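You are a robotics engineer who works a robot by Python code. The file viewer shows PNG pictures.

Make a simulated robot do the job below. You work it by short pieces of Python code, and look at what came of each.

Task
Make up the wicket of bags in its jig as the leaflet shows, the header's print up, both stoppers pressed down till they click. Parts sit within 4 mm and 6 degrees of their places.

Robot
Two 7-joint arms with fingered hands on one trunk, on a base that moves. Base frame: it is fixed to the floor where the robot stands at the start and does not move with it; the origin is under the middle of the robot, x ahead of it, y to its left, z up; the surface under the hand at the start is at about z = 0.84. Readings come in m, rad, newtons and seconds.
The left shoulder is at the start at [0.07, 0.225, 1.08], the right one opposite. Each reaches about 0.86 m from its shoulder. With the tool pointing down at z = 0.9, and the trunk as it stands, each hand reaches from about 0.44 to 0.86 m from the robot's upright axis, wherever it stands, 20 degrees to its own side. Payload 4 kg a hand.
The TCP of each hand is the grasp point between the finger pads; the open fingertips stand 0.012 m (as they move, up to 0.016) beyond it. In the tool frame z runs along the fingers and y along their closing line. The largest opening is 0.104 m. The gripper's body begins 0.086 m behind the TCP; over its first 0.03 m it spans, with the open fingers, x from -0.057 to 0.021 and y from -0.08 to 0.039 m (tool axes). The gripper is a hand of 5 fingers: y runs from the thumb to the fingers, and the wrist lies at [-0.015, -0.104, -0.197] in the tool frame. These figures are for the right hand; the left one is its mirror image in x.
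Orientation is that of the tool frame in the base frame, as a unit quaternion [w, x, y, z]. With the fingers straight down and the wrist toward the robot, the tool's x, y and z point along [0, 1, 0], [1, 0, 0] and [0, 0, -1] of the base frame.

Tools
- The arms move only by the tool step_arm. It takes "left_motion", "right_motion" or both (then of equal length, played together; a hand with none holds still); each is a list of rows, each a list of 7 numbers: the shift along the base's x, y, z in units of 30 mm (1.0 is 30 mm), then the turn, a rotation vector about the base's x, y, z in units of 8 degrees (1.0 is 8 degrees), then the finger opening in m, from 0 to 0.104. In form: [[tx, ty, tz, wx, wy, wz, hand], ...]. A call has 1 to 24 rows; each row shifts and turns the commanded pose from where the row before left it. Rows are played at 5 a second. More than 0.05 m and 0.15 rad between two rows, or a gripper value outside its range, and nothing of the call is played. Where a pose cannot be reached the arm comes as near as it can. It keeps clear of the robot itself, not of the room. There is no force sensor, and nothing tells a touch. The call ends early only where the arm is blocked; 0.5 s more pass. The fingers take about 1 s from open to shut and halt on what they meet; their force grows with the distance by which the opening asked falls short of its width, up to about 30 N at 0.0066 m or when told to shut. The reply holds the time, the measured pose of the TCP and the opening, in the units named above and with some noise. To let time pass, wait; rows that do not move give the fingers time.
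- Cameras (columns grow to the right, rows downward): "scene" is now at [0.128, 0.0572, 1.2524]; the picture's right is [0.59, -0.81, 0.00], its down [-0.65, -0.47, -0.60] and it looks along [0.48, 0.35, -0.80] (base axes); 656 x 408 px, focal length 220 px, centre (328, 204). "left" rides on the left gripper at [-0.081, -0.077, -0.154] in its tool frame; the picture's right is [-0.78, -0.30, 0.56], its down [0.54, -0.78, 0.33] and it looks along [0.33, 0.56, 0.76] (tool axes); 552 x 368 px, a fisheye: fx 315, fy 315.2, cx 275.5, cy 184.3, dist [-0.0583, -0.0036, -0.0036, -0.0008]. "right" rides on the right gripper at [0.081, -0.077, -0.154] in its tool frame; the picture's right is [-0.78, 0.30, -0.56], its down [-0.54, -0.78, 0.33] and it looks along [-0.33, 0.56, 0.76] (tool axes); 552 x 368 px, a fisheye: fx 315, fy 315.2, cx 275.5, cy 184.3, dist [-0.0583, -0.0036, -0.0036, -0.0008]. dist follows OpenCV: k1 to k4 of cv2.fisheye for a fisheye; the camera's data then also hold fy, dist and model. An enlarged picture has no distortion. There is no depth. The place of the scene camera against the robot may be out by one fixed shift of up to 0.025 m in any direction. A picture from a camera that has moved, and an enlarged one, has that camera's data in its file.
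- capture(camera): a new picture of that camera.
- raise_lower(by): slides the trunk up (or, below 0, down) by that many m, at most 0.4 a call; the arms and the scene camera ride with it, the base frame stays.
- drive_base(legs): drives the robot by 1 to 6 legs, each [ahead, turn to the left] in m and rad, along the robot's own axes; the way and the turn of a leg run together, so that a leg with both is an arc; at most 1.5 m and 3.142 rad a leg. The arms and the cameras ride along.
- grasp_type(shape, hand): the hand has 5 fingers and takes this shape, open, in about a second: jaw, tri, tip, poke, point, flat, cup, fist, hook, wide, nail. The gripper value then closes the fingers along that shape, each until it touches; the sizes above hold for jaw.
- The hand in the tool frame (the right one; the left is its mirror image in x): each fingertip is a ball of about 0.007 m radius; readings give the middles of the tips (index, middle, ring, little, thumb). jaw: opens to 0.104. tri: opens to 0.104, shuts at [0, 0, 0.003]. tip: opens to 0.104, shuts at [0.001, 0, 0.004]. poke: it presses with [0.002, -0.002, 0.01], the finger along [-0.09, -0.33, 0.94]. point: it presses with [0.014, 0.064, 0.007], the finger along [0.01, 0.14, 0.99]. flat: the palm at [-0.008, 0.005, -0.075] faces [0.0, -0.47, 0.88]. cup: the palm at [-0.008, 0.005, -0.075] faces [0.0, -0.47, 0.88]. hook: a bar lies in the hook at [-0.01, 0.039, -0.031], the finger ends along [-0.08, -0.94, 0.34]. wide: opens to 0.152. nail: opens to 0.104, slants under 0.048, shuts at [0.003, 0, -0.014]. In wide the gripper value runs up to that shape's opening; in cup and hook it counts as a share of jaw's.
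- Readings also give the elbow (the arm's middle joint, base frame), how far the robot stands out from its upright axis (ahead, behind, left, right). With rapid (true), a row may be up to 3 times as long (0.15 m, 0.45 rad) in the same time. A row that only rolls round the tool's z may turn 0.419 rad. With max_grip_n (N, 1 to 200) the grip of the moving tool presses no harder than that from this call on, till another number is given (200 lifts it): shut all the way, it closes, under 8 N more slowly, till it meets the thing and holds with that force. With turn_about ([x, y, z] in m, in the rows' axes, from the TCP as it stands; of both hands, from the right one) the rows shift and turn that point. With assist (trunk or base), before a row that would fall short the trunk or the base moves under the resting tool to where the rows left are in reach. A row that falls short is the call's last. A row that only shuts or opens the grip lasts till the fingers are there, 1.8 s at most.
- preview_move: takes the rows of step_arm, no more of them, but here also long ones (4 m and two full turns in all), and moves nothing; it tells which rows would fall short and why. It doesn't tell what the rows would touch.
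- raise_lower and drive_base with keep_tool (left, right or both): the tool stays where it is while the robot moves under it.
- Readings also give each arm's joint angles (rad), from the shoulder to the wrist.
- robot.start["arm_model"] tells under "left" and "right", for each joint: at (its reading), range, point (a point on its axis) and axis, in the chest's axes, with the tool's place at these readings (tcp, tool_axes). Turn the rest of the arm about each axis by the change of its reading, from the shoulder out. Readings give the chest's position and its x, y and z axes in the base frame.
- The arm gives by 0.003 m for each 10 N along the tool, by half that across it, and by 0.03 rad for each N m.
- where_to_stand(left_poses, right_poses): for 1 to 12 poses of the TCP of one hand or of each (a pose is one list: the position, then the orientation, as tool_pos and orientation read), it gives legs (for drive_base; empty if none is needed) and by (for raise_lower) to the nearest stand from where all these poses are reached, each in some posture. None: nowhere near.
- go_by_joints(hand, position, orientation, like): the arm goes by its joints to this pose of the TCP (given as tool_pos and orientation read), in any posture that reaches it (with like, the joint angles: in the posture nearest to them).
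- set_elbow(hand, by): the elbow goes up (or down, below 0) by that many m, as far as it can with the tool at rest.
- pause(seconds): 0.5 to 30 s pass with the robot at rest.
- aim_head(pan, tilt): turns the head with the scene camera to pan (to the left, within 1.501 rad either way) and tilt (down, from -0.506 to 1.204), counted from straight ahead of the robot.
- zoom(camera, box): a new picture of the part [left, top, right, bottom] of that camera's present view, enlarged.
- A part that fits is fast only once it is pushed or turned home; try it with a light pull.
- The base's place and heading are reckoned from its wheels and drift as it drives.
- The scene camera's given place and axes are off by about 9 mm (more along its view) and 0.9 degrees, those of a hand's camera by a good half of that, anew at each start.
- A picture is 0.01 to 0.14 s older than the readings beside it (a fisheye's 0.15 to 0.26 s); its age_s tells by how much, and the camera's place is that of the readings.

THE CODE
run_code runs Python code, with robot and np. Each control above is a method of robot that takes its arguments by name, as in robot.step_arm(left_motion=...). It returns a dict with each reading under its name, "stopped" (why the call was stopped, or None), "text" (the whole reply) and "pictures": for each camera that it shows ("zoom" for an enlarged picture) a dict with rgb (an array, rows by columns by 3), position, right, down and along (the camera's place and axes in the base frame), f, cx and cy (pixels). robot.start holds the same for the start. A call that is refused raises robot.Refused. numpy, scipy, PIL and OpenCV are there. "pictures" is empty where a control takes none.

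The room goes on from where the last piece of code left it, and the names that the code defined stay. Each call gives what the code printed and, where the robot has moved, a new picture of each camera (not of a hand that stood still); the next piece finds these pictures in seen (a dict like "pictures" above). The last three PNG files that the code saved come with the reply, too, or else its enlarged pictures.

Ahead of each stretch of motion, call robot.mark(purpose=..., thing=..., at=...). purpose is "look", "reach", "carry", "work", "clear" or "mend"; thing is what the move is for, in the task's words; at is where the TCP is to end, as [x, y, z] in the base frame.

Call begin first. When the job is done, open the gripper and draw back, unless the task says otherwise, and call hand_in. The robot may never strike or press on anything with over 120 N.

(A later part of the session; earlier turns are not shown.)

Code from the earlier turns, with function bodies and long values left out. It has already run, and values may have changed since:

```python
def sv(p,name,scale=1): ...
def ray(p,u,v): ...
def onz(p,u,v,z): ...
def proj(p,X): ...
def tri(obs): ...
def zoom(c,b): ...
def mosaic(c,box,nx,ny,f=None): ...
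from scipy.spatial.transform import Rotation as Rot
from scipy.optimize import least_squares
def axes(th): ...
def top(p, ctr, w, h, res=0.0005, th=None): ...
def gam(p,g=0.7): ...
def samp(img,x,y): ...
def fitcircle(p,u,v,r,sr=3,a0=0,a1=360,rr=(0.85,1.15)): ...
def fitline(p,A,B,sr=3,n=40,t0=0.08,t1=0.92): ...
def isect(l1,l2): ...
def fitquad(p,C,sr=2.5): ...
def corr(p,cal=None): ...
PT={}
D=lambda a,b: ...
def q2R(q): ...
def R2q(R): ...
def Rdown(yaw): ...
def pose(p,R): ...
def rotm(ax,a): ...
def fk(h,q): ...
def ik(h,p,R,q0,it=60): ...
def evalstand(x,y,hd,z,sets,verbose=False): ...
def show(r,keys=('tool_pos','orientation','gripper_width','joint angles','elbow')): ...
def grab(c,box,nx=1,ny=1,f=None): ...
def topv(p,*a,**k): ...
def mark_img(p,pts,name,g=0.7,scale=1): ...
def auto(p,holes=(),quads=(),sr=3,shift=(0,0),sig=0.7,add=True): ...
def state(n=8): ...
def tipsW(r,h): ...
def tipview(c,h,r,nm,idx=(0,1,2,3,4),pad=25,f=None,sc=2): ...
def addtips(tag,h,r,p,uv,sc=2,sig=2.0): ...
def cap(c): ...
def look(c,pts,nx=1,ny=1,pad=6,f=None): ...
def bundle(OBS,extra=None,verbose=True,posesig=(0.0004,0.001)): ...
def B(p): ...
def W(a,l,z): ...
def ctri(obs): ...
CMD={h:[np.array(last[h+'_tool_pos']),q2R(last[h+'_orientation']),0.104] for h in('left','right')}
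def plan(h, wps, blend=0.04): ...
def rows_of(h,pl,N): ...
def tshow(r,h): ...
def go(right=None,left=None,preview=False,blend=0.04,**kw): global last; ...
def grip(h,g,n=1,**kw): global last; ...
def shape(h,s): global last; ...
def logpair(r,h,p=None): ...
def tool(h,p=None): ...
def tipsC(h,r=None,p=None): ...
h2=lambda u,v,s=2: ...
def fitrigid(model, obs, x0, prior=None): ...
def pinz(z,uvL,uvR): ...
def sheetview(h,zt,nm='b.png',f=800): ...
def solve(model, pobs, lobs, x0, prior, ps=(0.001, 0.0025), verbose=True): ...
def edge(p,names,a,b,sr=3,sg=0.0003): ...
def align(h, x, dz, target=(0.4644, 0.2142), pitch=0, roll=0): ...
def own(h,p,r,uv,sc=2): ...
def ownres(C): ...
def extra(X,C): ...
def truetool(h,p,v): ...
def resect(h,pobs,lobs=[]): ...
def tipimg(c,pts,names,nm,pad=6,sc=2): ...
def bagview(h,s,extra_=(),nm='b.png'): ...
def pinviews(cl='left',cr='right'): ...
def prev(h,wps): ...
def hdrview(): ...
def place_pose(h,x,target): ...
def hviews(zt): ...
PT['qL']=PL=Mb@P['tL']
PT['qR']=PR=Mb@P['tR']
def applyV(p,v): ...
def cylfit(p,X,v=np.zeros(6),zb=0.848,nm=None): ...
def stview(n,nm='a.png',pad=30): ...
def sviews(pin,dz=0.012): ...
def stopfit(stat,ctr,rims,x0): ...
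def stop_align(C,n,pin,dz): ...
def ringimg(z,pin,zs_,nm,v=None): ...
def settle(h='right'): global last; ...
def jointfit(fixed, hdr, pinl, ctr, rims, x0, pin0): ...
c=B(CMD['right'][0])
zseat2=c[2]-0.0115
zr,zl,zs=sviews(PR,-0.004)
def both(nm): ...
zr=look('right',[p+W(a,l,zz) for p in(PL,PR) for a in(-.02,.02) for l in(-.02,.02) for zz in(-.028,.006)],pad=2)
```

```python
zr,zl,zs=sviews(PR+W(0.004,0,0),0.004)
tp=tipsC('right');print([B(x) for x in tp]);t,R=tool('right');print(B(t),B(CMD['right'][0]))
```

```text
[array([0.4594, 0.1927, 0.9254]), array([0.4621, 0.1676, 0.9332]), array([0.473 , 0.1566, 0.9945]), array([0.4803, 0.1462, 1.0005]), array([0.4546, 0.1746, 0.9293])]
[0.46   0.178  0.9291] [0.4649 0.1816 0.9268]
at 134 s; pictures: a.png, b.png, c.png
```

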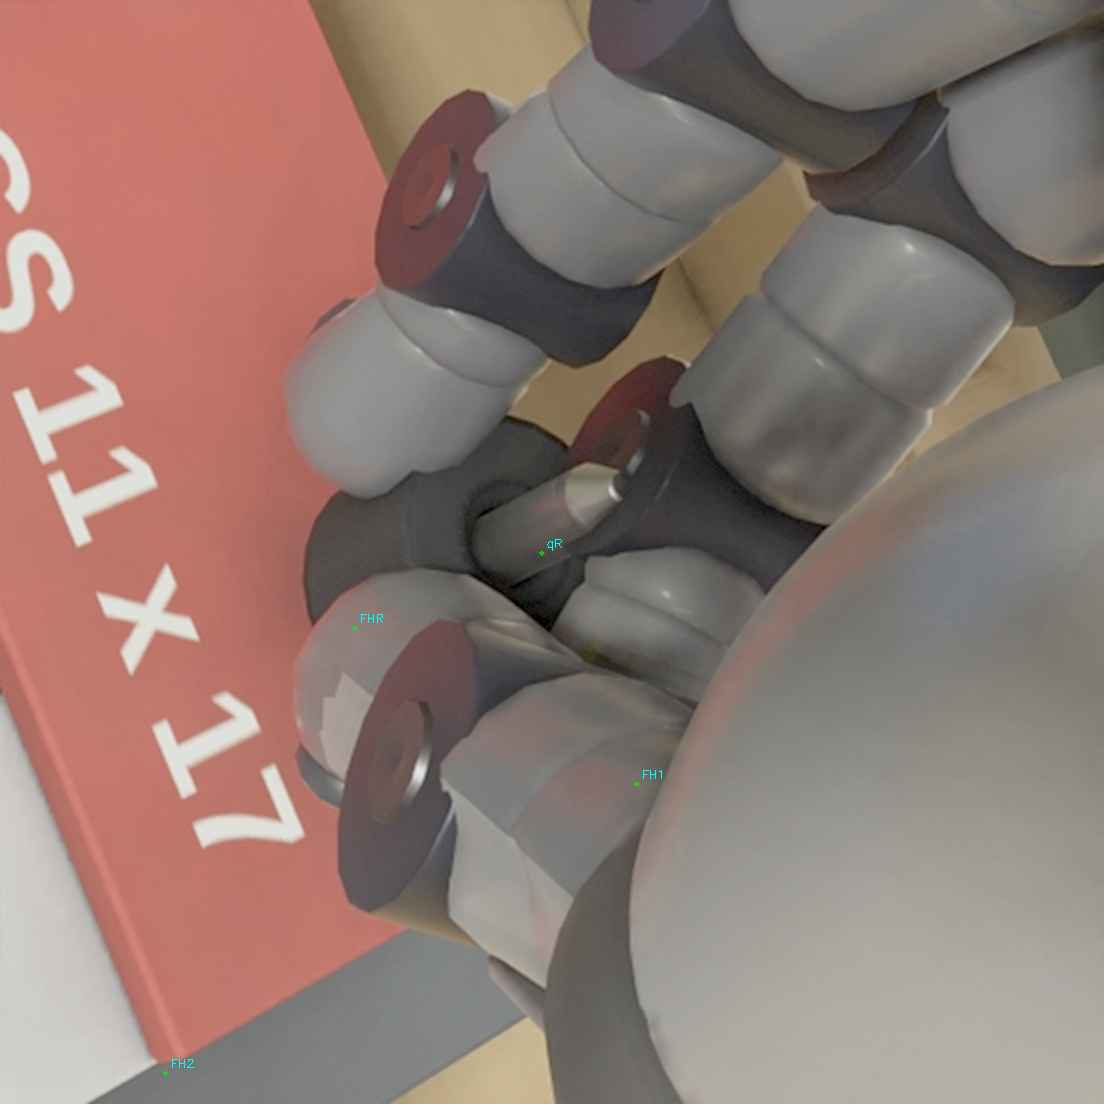

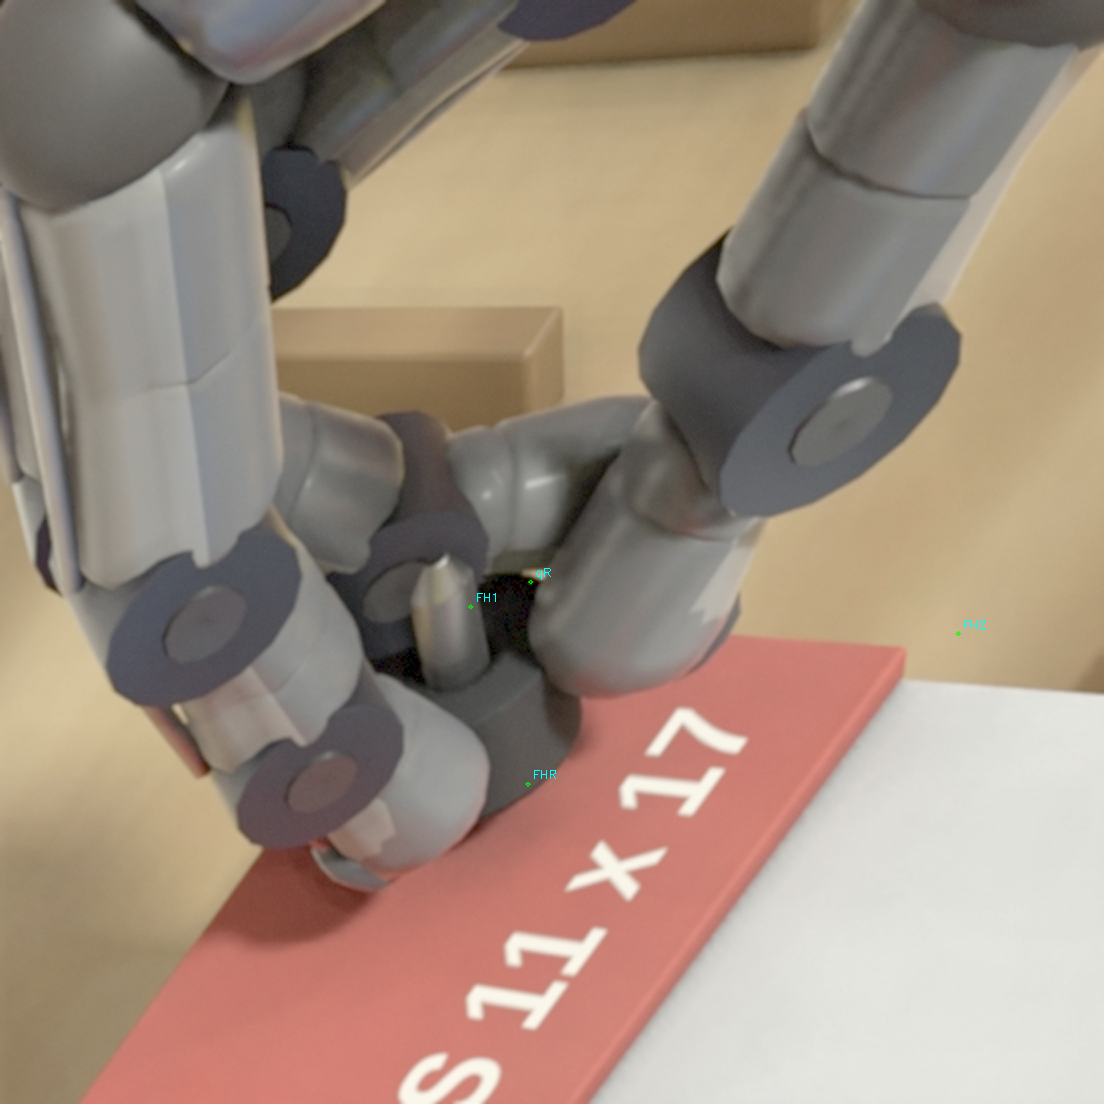

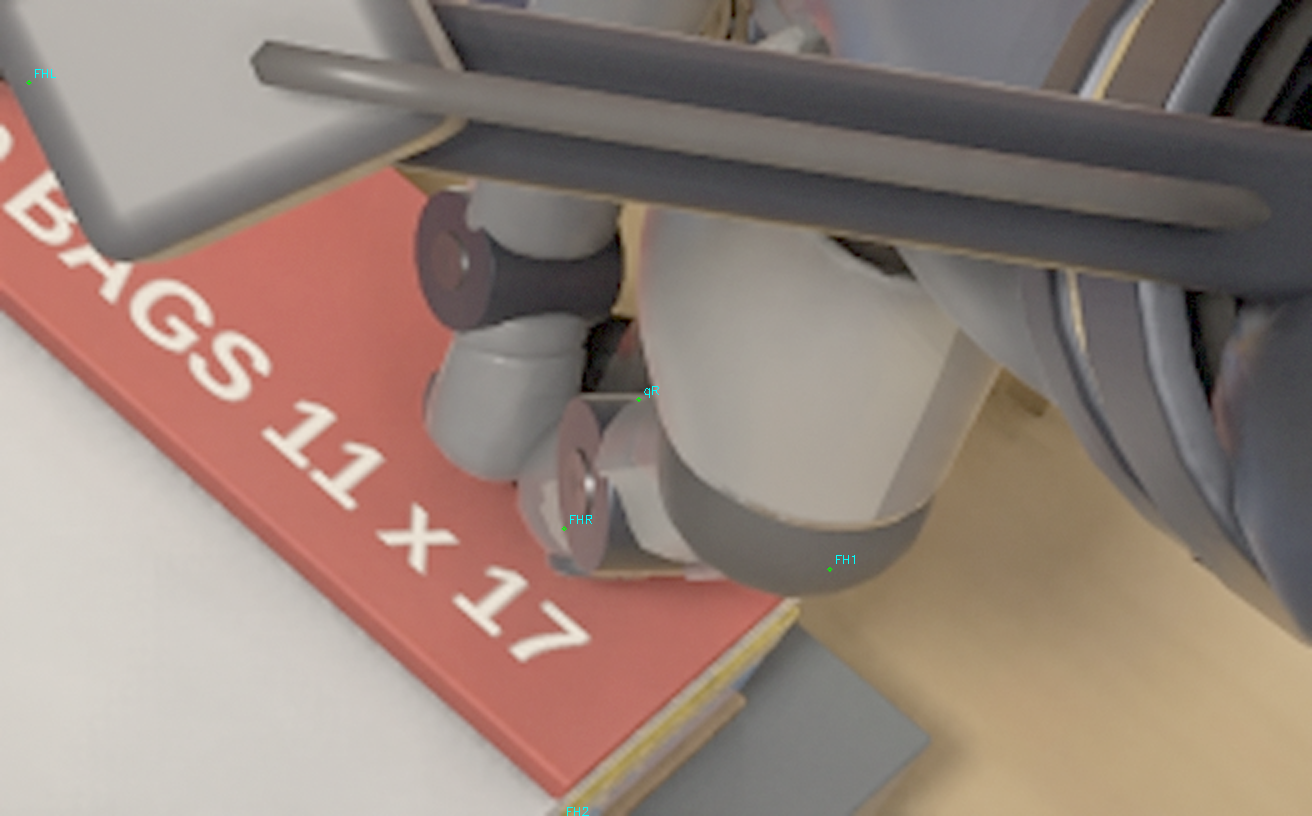

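```python
print('jig1 predicted',np.array(proj(corr(zs),PT['jig1']))*2)
def tri(obs):
    A=np.zeros((3,3));b=np.zeros(3);rs=[]
    for p,u,v in obs:
        o,d=ray(corr(p),*h2(u,v));M=np.eye(3)-np.outer(d,d);A+=M;b+=M@o;rs.append((o,d))
    X=np.linalg.solve(A,b);return B(X),[round(1000*np.linalg.norm(np.cross(X-o,d)),1) for o,d in rs]
print('R tip',tri([(zr,617,487),(zl,443,560)]))
print('R stopper top',tri([(zr,518,538),(zl,452,660)]))
print('FH2',tri([(zr,182,1052),(zl,904,650),(zs,565,785)]))
zs2=look('scene',['jig0','jig1','jig2','jig3',PL,PR],pad=6);mark_img(zs2,{n:proj(corr(zs2),PT[n]) for n in['jig0','jig1','jig2','jig3']},'a.png',scale=2,g=.5)
zl2=look('left',['jig0','jig3',PL,'FH1'],pad=6);mark_img(zl2,{n:proj(corr(zl2),PT[n]) for n in['jig0','jig1','jig2','jig3','FH0','FH3','qL']},'b.png',scale=2,g=.5)
zr2=look('right',['FH0','FH3',PL,'FH2'],pad=10);mark_img(zr2,{n:proj(corr(zr2),PT[n]) for n in['jig0','jig1','jig2','jig3','FH0','FH3','FH2','qL']},'c.png',scale=2,g=.5)
```

```text
jig1 predicted [922.1783 735.8446]
R tip (array([0.4704, 0.1817, 0.937 ]), [np.float64(0.7), np.float64(0.7)])
R stopper top (array([0.4707, 0.1809, 0.924 ]), [np.float64(0.7), np.float64(0.7)])
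FH2 (array([0.4417, 0.1603, 0.9072]), [np.float64(1.4), np.float64(0.6), np.float64(0.9)])
at 134 s; pictures: a.png, b.png, c.png
```

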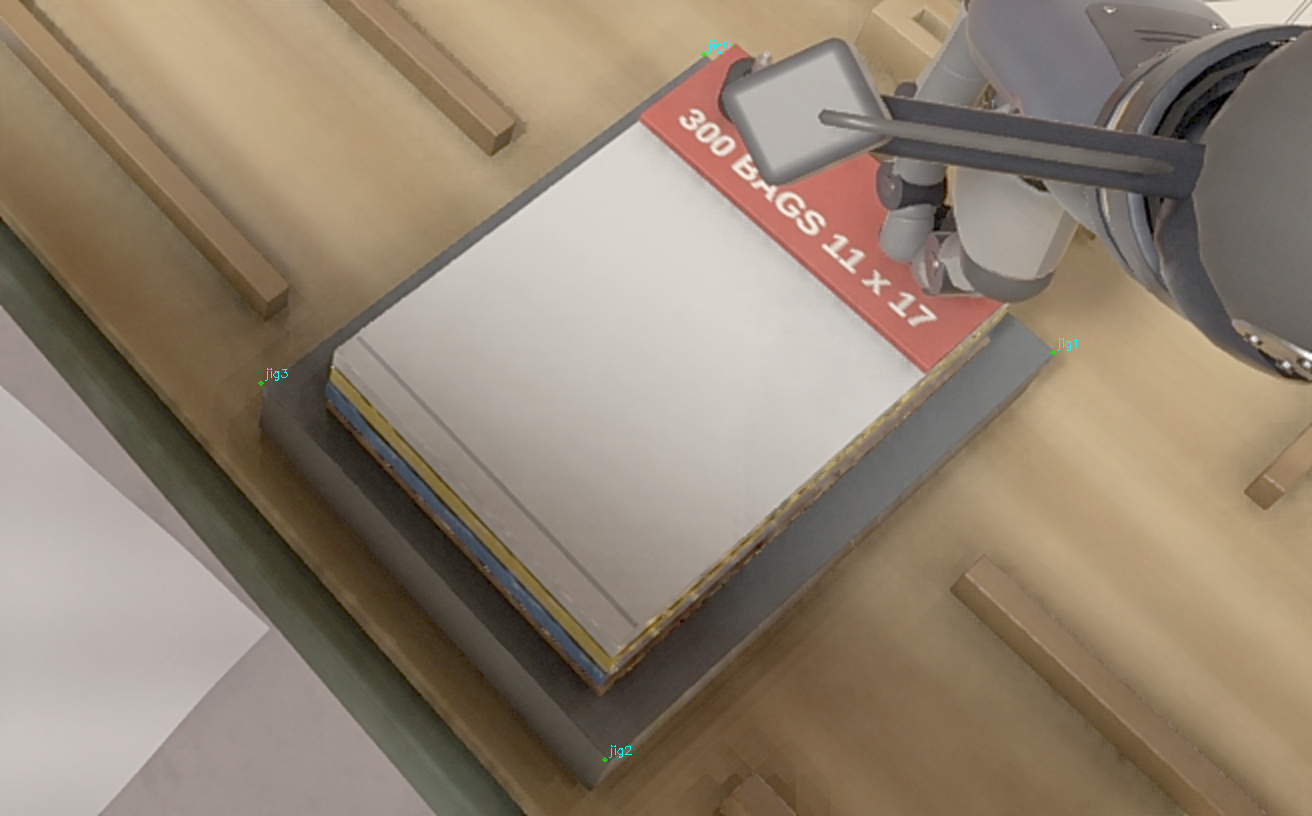

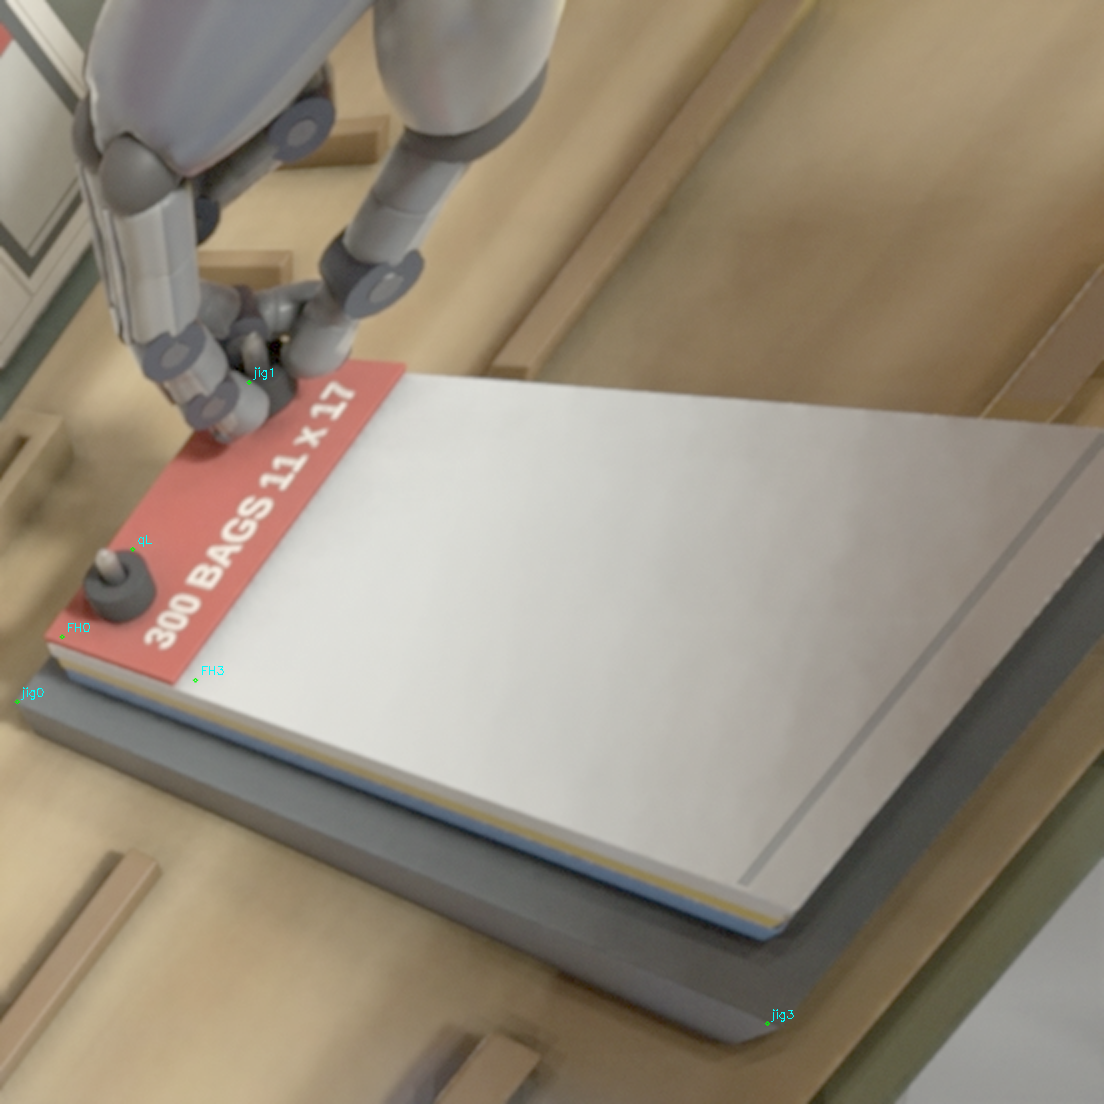

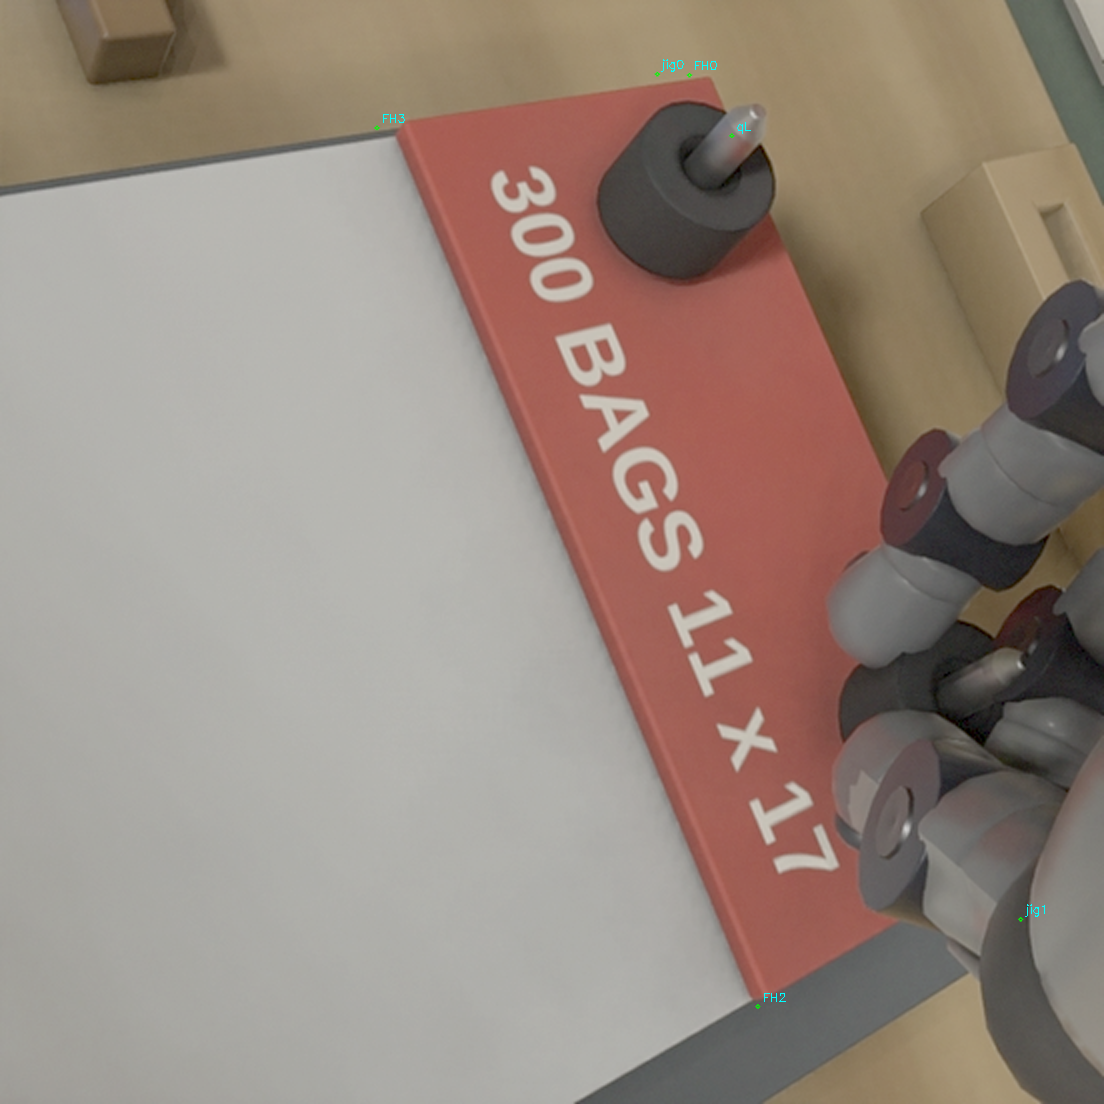

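```python
c2=B(CMD['right'][0])
up=W(c2[0]-0.005,c2[1],0.952)
robot.mark(purpose='mend',thing='second stopper',at=[float(x) for x in up])
go(right=[(W(c2[0]-0.005,c2[1],c2[2]+0.002),None,None,0.08),(up,None,None,0.15)],blend=0.002,max_grip_n=1)
settle()
zr,zl,zs=sviews(PR+W(0.002,0,0),0.010)
```

```text
3 rows, t 134.8 chest [-0.0005, 0.0003, 1.2786]
right TCP [0.4612 0.1806 0.9512] err mm [ 1.3 -1.  -0.8] rot err deg [-0.02 -0.26 -0.07] open 0.0001 q [1.159, 0.332, -1.527, 1.843, 0.588, -1.293, 1.15]
right TCP [0.4611 0.1806 0.951 ] err mm [ 1.2 -1.  -1. ] rot err deg [-0.02 -0.26 -0.07] open 0.0001 q [1.159, 0.332, -1.527, 1.843, 0.588, -1.293, 1.15]
[[0.008, 0.0033, 0.0028], [-0.0086, 0.0017, 0.0019], [-0.0248, -0.0057, -0.0592], [-0.0368, -0.0079, -0.0642], [0.0019, -0.0077, 0.0031]]
at 135 s; pictures: scene, right, a.png, b.png, c.png
```

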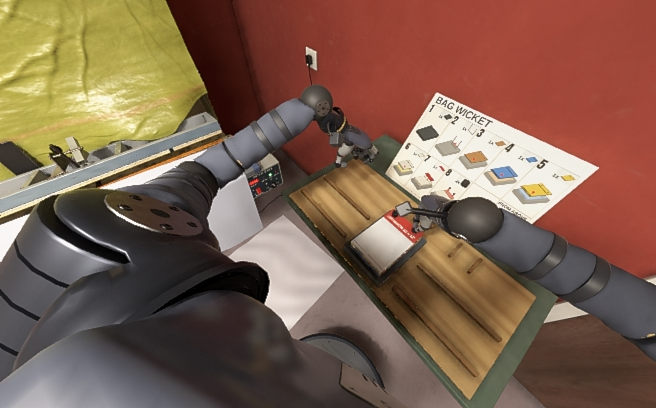

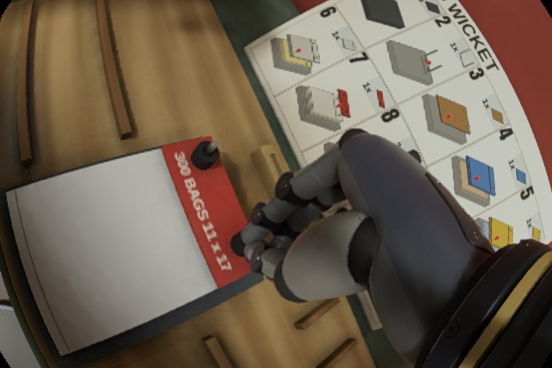

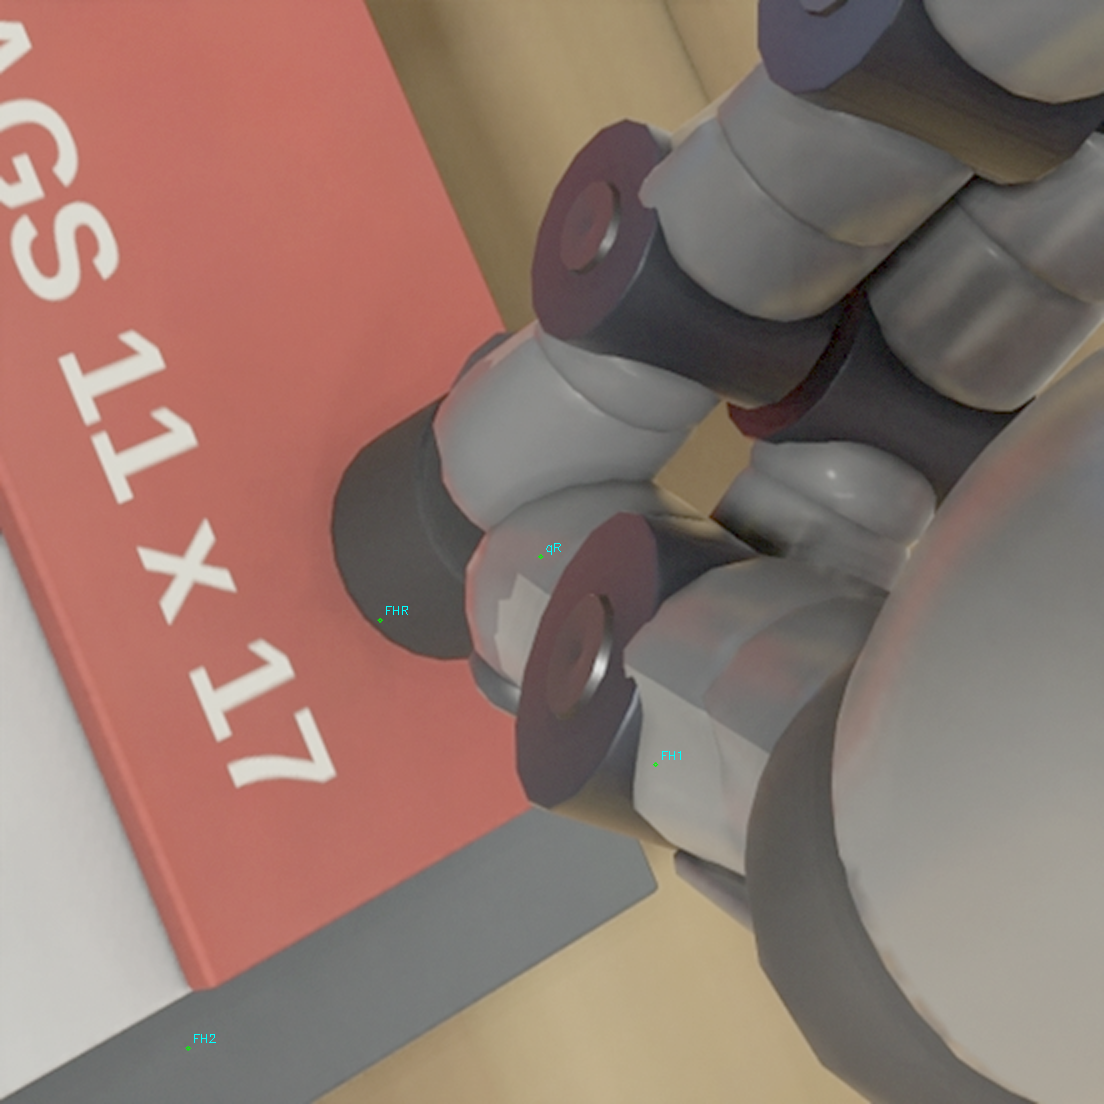

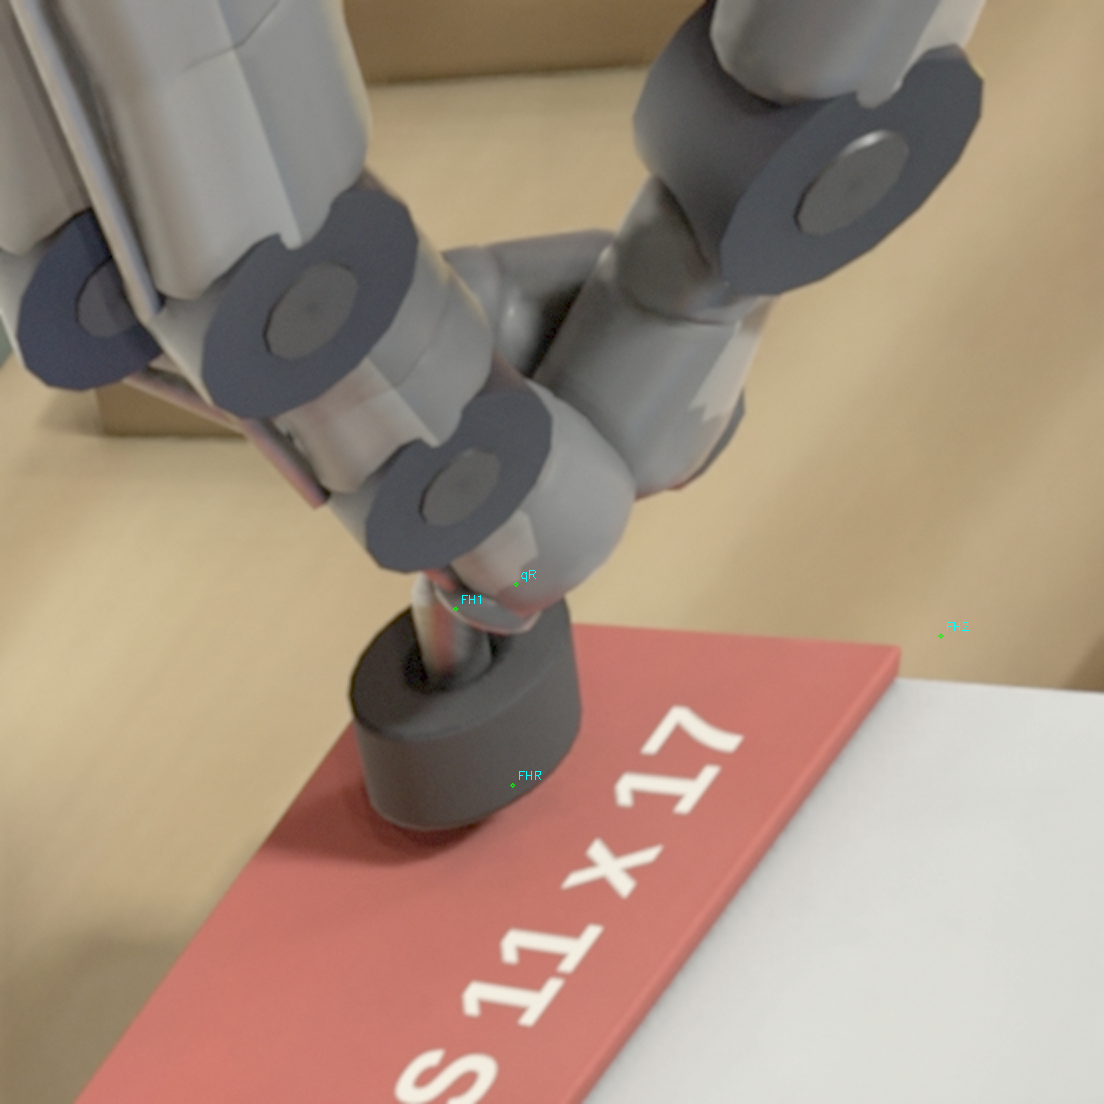

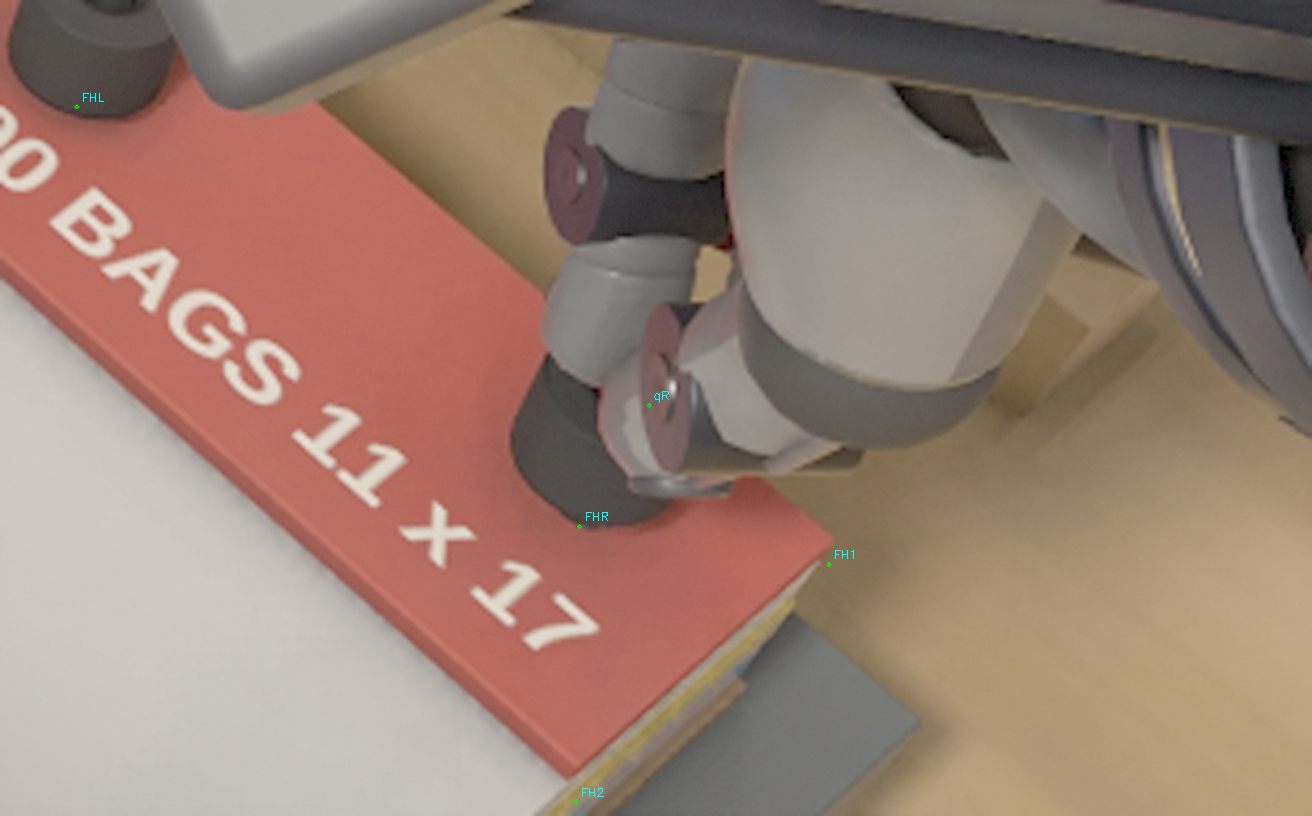

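```python
go(right=[(W(0.4690,0.1845,0.953),None,0.036,0.3)],max_grip_n=10)
settle()
Cc=[p+W(a,l,zz) for p in(PL,PR) for a in(-.03,.024) for l in(-.024,.024) for zz in(-.028,.006)]
NN=('qL','qR','FH0','FH1','FH2','FH3','jig0','jig1')
zr=look('right',Cc+['jig1'],pad=2);mark_img(zr,{n:proj(corr(zr),PT[n]) for n in NN},'a.png',scale=2,g=.5)
zl=look('left',Cc+['jig0'],pad=2);mark_img(zl,{n:proj(corr(zl),PT[n]) for n in NN},'b.png',scale=2,g=.5)
zs=look('scene',Cc+['jig1','jig0'],pad=2);mark_img(zs,{n:proj(corr(zs),PT[n]) for n in NN},'c.png',scale=2,g=.5)
```

```text
2 rows, t 136.2 chest [-0.0007, 0.0005, 1.2786]
right TCP [0.4705 0.1825 0.9533] err mm [ 1.5 -2.   0.3] rot err deg [-0.02 -0.26 -0.07] open 0.0327 q [1.166, 0.326, -1.517, 1.813, 0.604, -1.276, 1.126]
right TCP [0.4704 0.1823 0.9531] err mm [ 1.4 -2.2  0.1] rot err deg [-0.02 -0.26 -0.07] open 0.0364 q [1.166, 0.328, -1.518, 1.813, 0.602, -1.278, 1.126]
[[0.009, 0.0247, 0.0047], [-0.0088, 0.0247, 0.0039], [-0.0248, -0.0067, -0.0549], [-0.0362, -0.0088, -0.062], [-0.0003, -0.0266, 0.0028]]
at 137 s; pictures: scene, right, a.png, b.png, c.png
```

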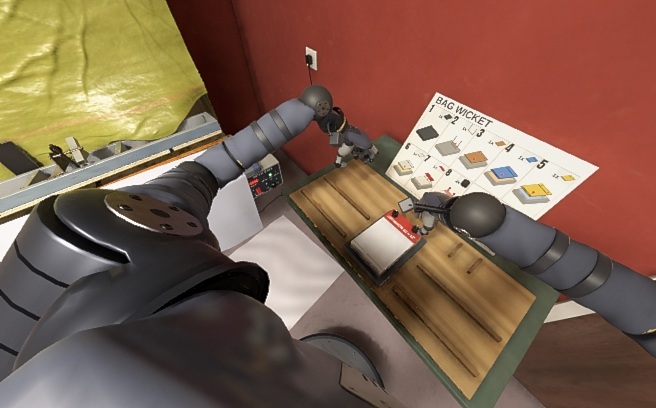

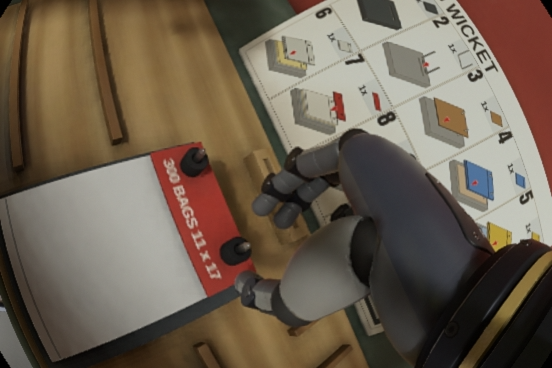

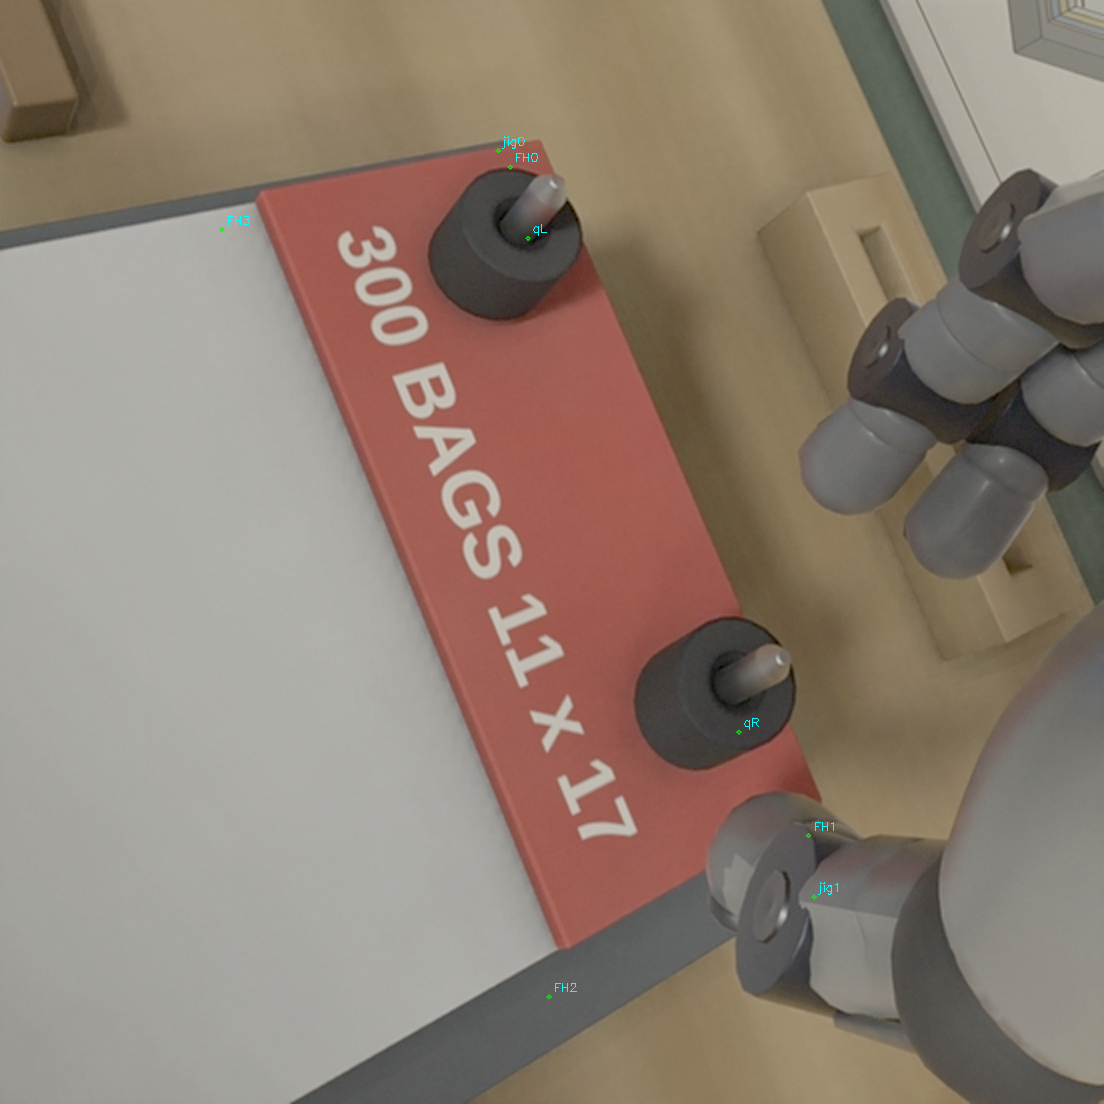

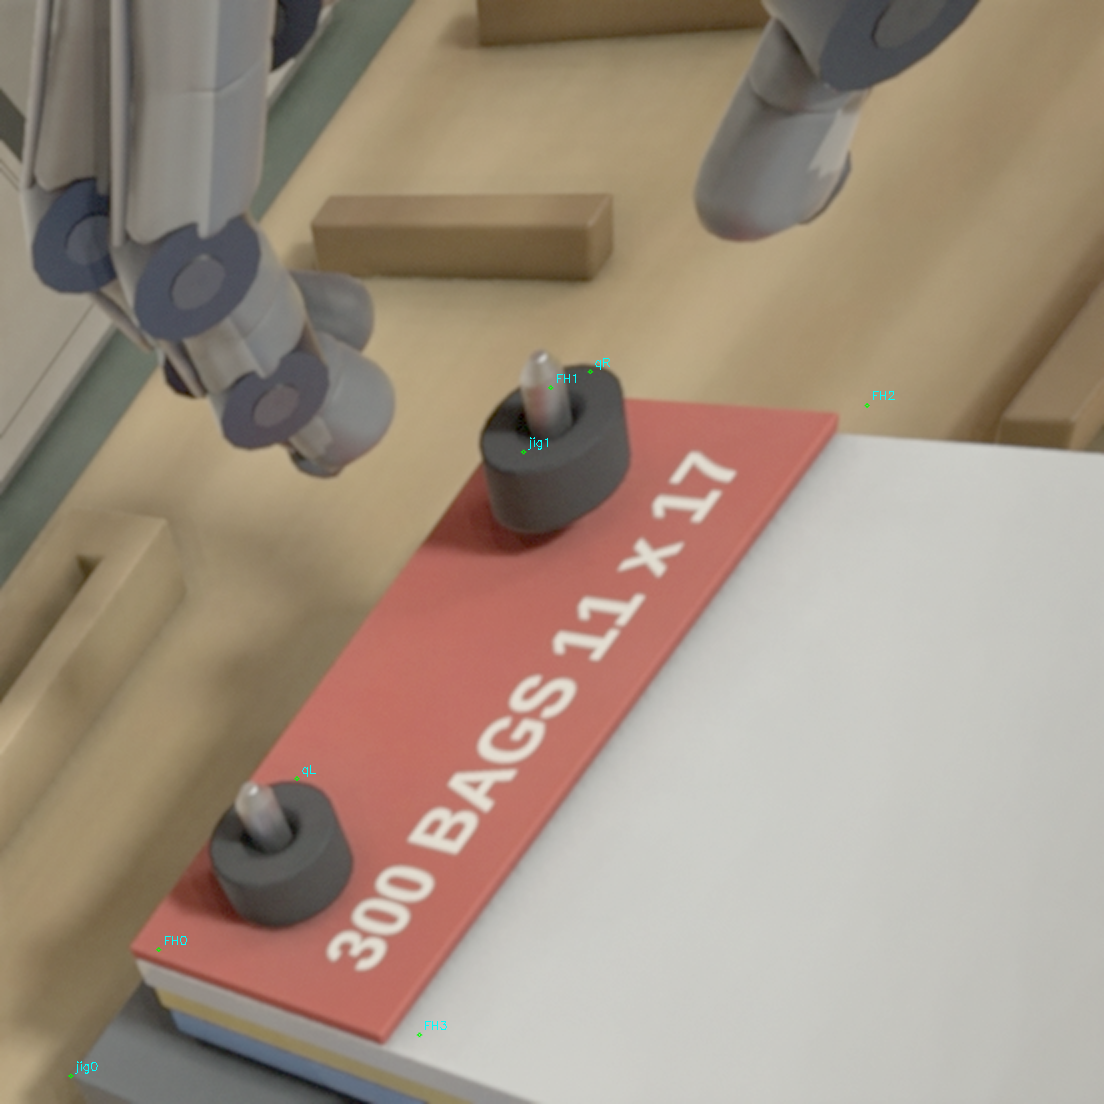

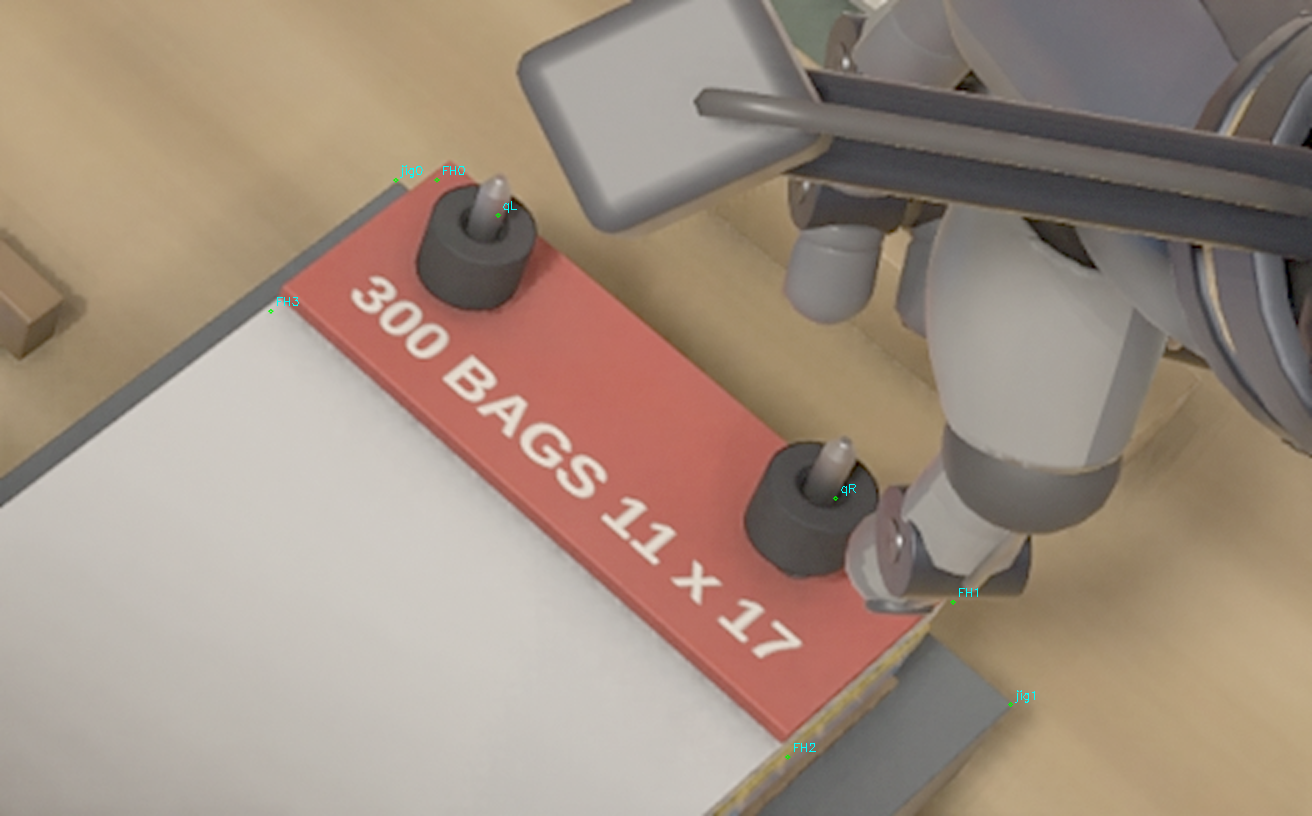

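```python
def bundle(obs,fixed=()):
    names=sorted({o[0] for o in obs}-set(fixed));pics=[]
    for o in obs:
        if not any(o[1] is q for q in pics): pics.append(o[1])
    O=[]
    for n,p,u,v in obs:
        c_,d_=ray(corr(p),*h2(u,v));O.append((n,[i for i,q in enumerate(pics) if q is p][0],B(c_),B(d_)))
    x0=np.concatenate([tri([(p,u,v) for m,p,u,v in obs if m==n])[0] for n in names])
    def res(x):
        Pn={n:x[3*i:3*i+3] for i,n in enumerate(names)};Pn.update({n:B(PT[n]) for n in fixed});V=x[3*len(names):].reshape(-1,6);Rv=Rot.from_rotvec(V[:,3:]).as_matrix();out=[]
        for n,i,c_,d_ in O: out+=list(np.cross(Pn[n]-c_-V[i,:3],Rv[i]@d_)/0.0003)
        for n in names:
            if n.startswith('H'): out.append((Pn[n][2]-0.9075)/0.0006)
        return np.r_[out,(V/np.array([0.001]*3+[0.0025]*3)).ravel()]
    s=least_squares(res,np.r_[x0,np.zeros(6*len(pics))],x_scale=0.001,loss='soft_l1',f_scale=2)
    out={n:s.x[3*i:3*i+3] for i,n in enumerate(names)}
    for n in names: print(n,out[n])
    print('max res',np.abs(s.fun).max().round(1),[ (p['cam'],(1000*v[:3]).round(1)) for p,v in zip(pics,s.x[3*len(names):].reshape(-1,6))])
    return out
o=bundle([('tL',zr,552,183),('tR',zr,781,657),('sL',zr,525,222),('sR',zr,737,680),('H0',zr,540,142),('H3',zr,262,193),('H2',zr,568,944),
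('tL',zl,250,789),('tR',zl,541,356),('sL',zl,271,835),('sR',zl,551,418),('H0',zl,133,948),('H3',zl,384,1038),('H2',zl,836,415),('jig0',zl,70,1078),
('tL',zs,497,181),('tR',zs,843,443),('sL',zs,484,223),('sR',zs,823,487),('H0',zs,450,161),('H3',zs,285,287),('H2',zs,786,735),('jig0',zs,399,183),('jig1',zs,1012,706)],fixed=('jig0','jig1'))
print(np.linalg.norm(o['tL']-o['sL']),np.linalg.norm(o['tR']-o['sR']),np.linalg.norm(o['tL']-o['tR']))
print([k for k in PT])
```

```text
H0 [0.4847 0.2712 0.9079]
H2 [0.4417 0.1618 0.9077]
H3 [0.4412 0.2711 0.9077]
sL [0.4679 0.2539 0.9236]
sR [0.4679 0.184  0.9287]
tL [0.4678 0.2547 0.9356]
tR [0.4681 0.1849 0.9408]
max res 1.6 [('right', array([-1.6, -1.3,  0.2])), ('left', array([ 0.9, -0.5, -1.1])), ('scene', array([-0.2,  0. ,  0.2]))]
0.012024938304994263 0.012232599474907511 0.06992373028692345
['b0', 'b1', 'b2', 'b3', 'bL', 'bR', 'brd0', 'brd1', 'brd2', 'brd3', 'c0', 'c1', 'c2', 'c3', 'cL', 'cR', 'h0', 'h1', 'h2', 'h3', 'hF', 'hN', 'jig0', 'jig1', 'jig2', 'jig3', 'jigb1', 'jigb2', 'pL', 'pR', 'sl0', 'sl1', 'sl2', 'sl3', 'st1', 'st2', 'w0', 'w1', 'w2', 'w3', 'wL', 'wR', 'y0', 'y1', 'y2', 'y3', 'yL', 'yR', 'k0l0', 'k0l1', 'k0l2', 'k0l4', 'k0r0', 'k0r1', 'k0r2', 'k0r4', 'k0r3', 'k0l3', 'qL', 'qR', 'rl', 'WS1', 'WS0', 'WS2', 'WS3', 'FHL', 'FHR', 'FH0', 'FH1', 'FH2', 'FH3']
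at 137 s; pictures: none, as the robot has not moved
```

```python
for k in('sL','sR','tL','tR','H0','H2','H3'): PT['m'+k]=W(*o[k])
t,R=resect('right',[('m'+k,zr,*h2(u,v)) for k,u,v in[('tL',552,183),('tR',781,657),('sL',525,222),('sR',737,680),('H0',540,142),('H3',262,193),('H2',568,944)]])
off=B(t-CMD['right'][0]);print(off, B(PT['sl0']),B(PT['sl1']),B(PT['sl2']),B(PT['sl3']))
```

```text
cam delta [-1.5 -1.3  0.2] [-0.07  0.1   0.  ] true TCP [0.4709 0.1814 0.9538] minus commanded mm [ 1.9 -3.1  0.8] rot [-0.14 -0.06 -0.03]
[ 0.0019 -0.0031  0.0008] [0.4685 0.253  0.8756] [0.4686 0.1764 0.8756] [0.4622 0.1764 0.8756] [0.4621 0.253  0.8756]
at 137 s; pictures: none, as the robot has not moved
```

```python
g0=np.array([0.4679,0.1838,0.9297])-off
robot.mark(purpose='mend',thing='wicket',at=[float(x) for x in W(*(g0+np.array([-0.0033,-0.0043,-0.007])))])
go(right=[(W(*g0),None,0.032,0.35)])
grip('right',0.0,max_grip_n=8)
settle()
zr,zl,zs=sviews(PR+W(0.003,0.003,0.003),0.004)
```

```text
3 rows, t 137.6 chest [0.0002, -0.0002, 1.2782]
right TCP [0.4661 0.1843 0.9288] err mm [ 0.1 -2.6 -0.1] rot err deg [-0.12 -0.2  -0.07] open 0.0323 q [1.141, 0.316, -1.559, 1.784, 0.562, -1.239, 1.152]
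stopped None
right TCP [0.4661 0.1847 0.929 ] err mm [ 0.  -2.2  0.1] rot err deg [-0.02 -0.26 -0.07] open 0.0118 q [1.141, 0.316, -1.557, 1.784, 0.562, -1.239, 1.152]
  tips [[0.0093, 0.0103, 0.004], [-0.0087, 0.0108, 0.0043], [-0.0252, -0.007, -0.0602], [-0.0361, -0.0075, -0.0655], [0.0004, -0.015, 0.003]]
right TCP [0.4662 0.1848 0.929 ] err mm [ 0.2 -2.1  0.1] rot err deg [-0.02 -0.26 -0.07] open 0.0121 q [1.141, 0.316, -1.557, 1.784, 0.562, -1.239, 1.152]
[[0.0093, 0.0103, 0.004], [-0.0087, 0.0108, 0.0043], [-0.0248, -0.0072, -0.0629], [-0.0357, -0.0073, -0.0679], [0.0, -0.015, 0.0022]]
at 140 s; pictures: scene, right, a.png, b.png, c.png
```

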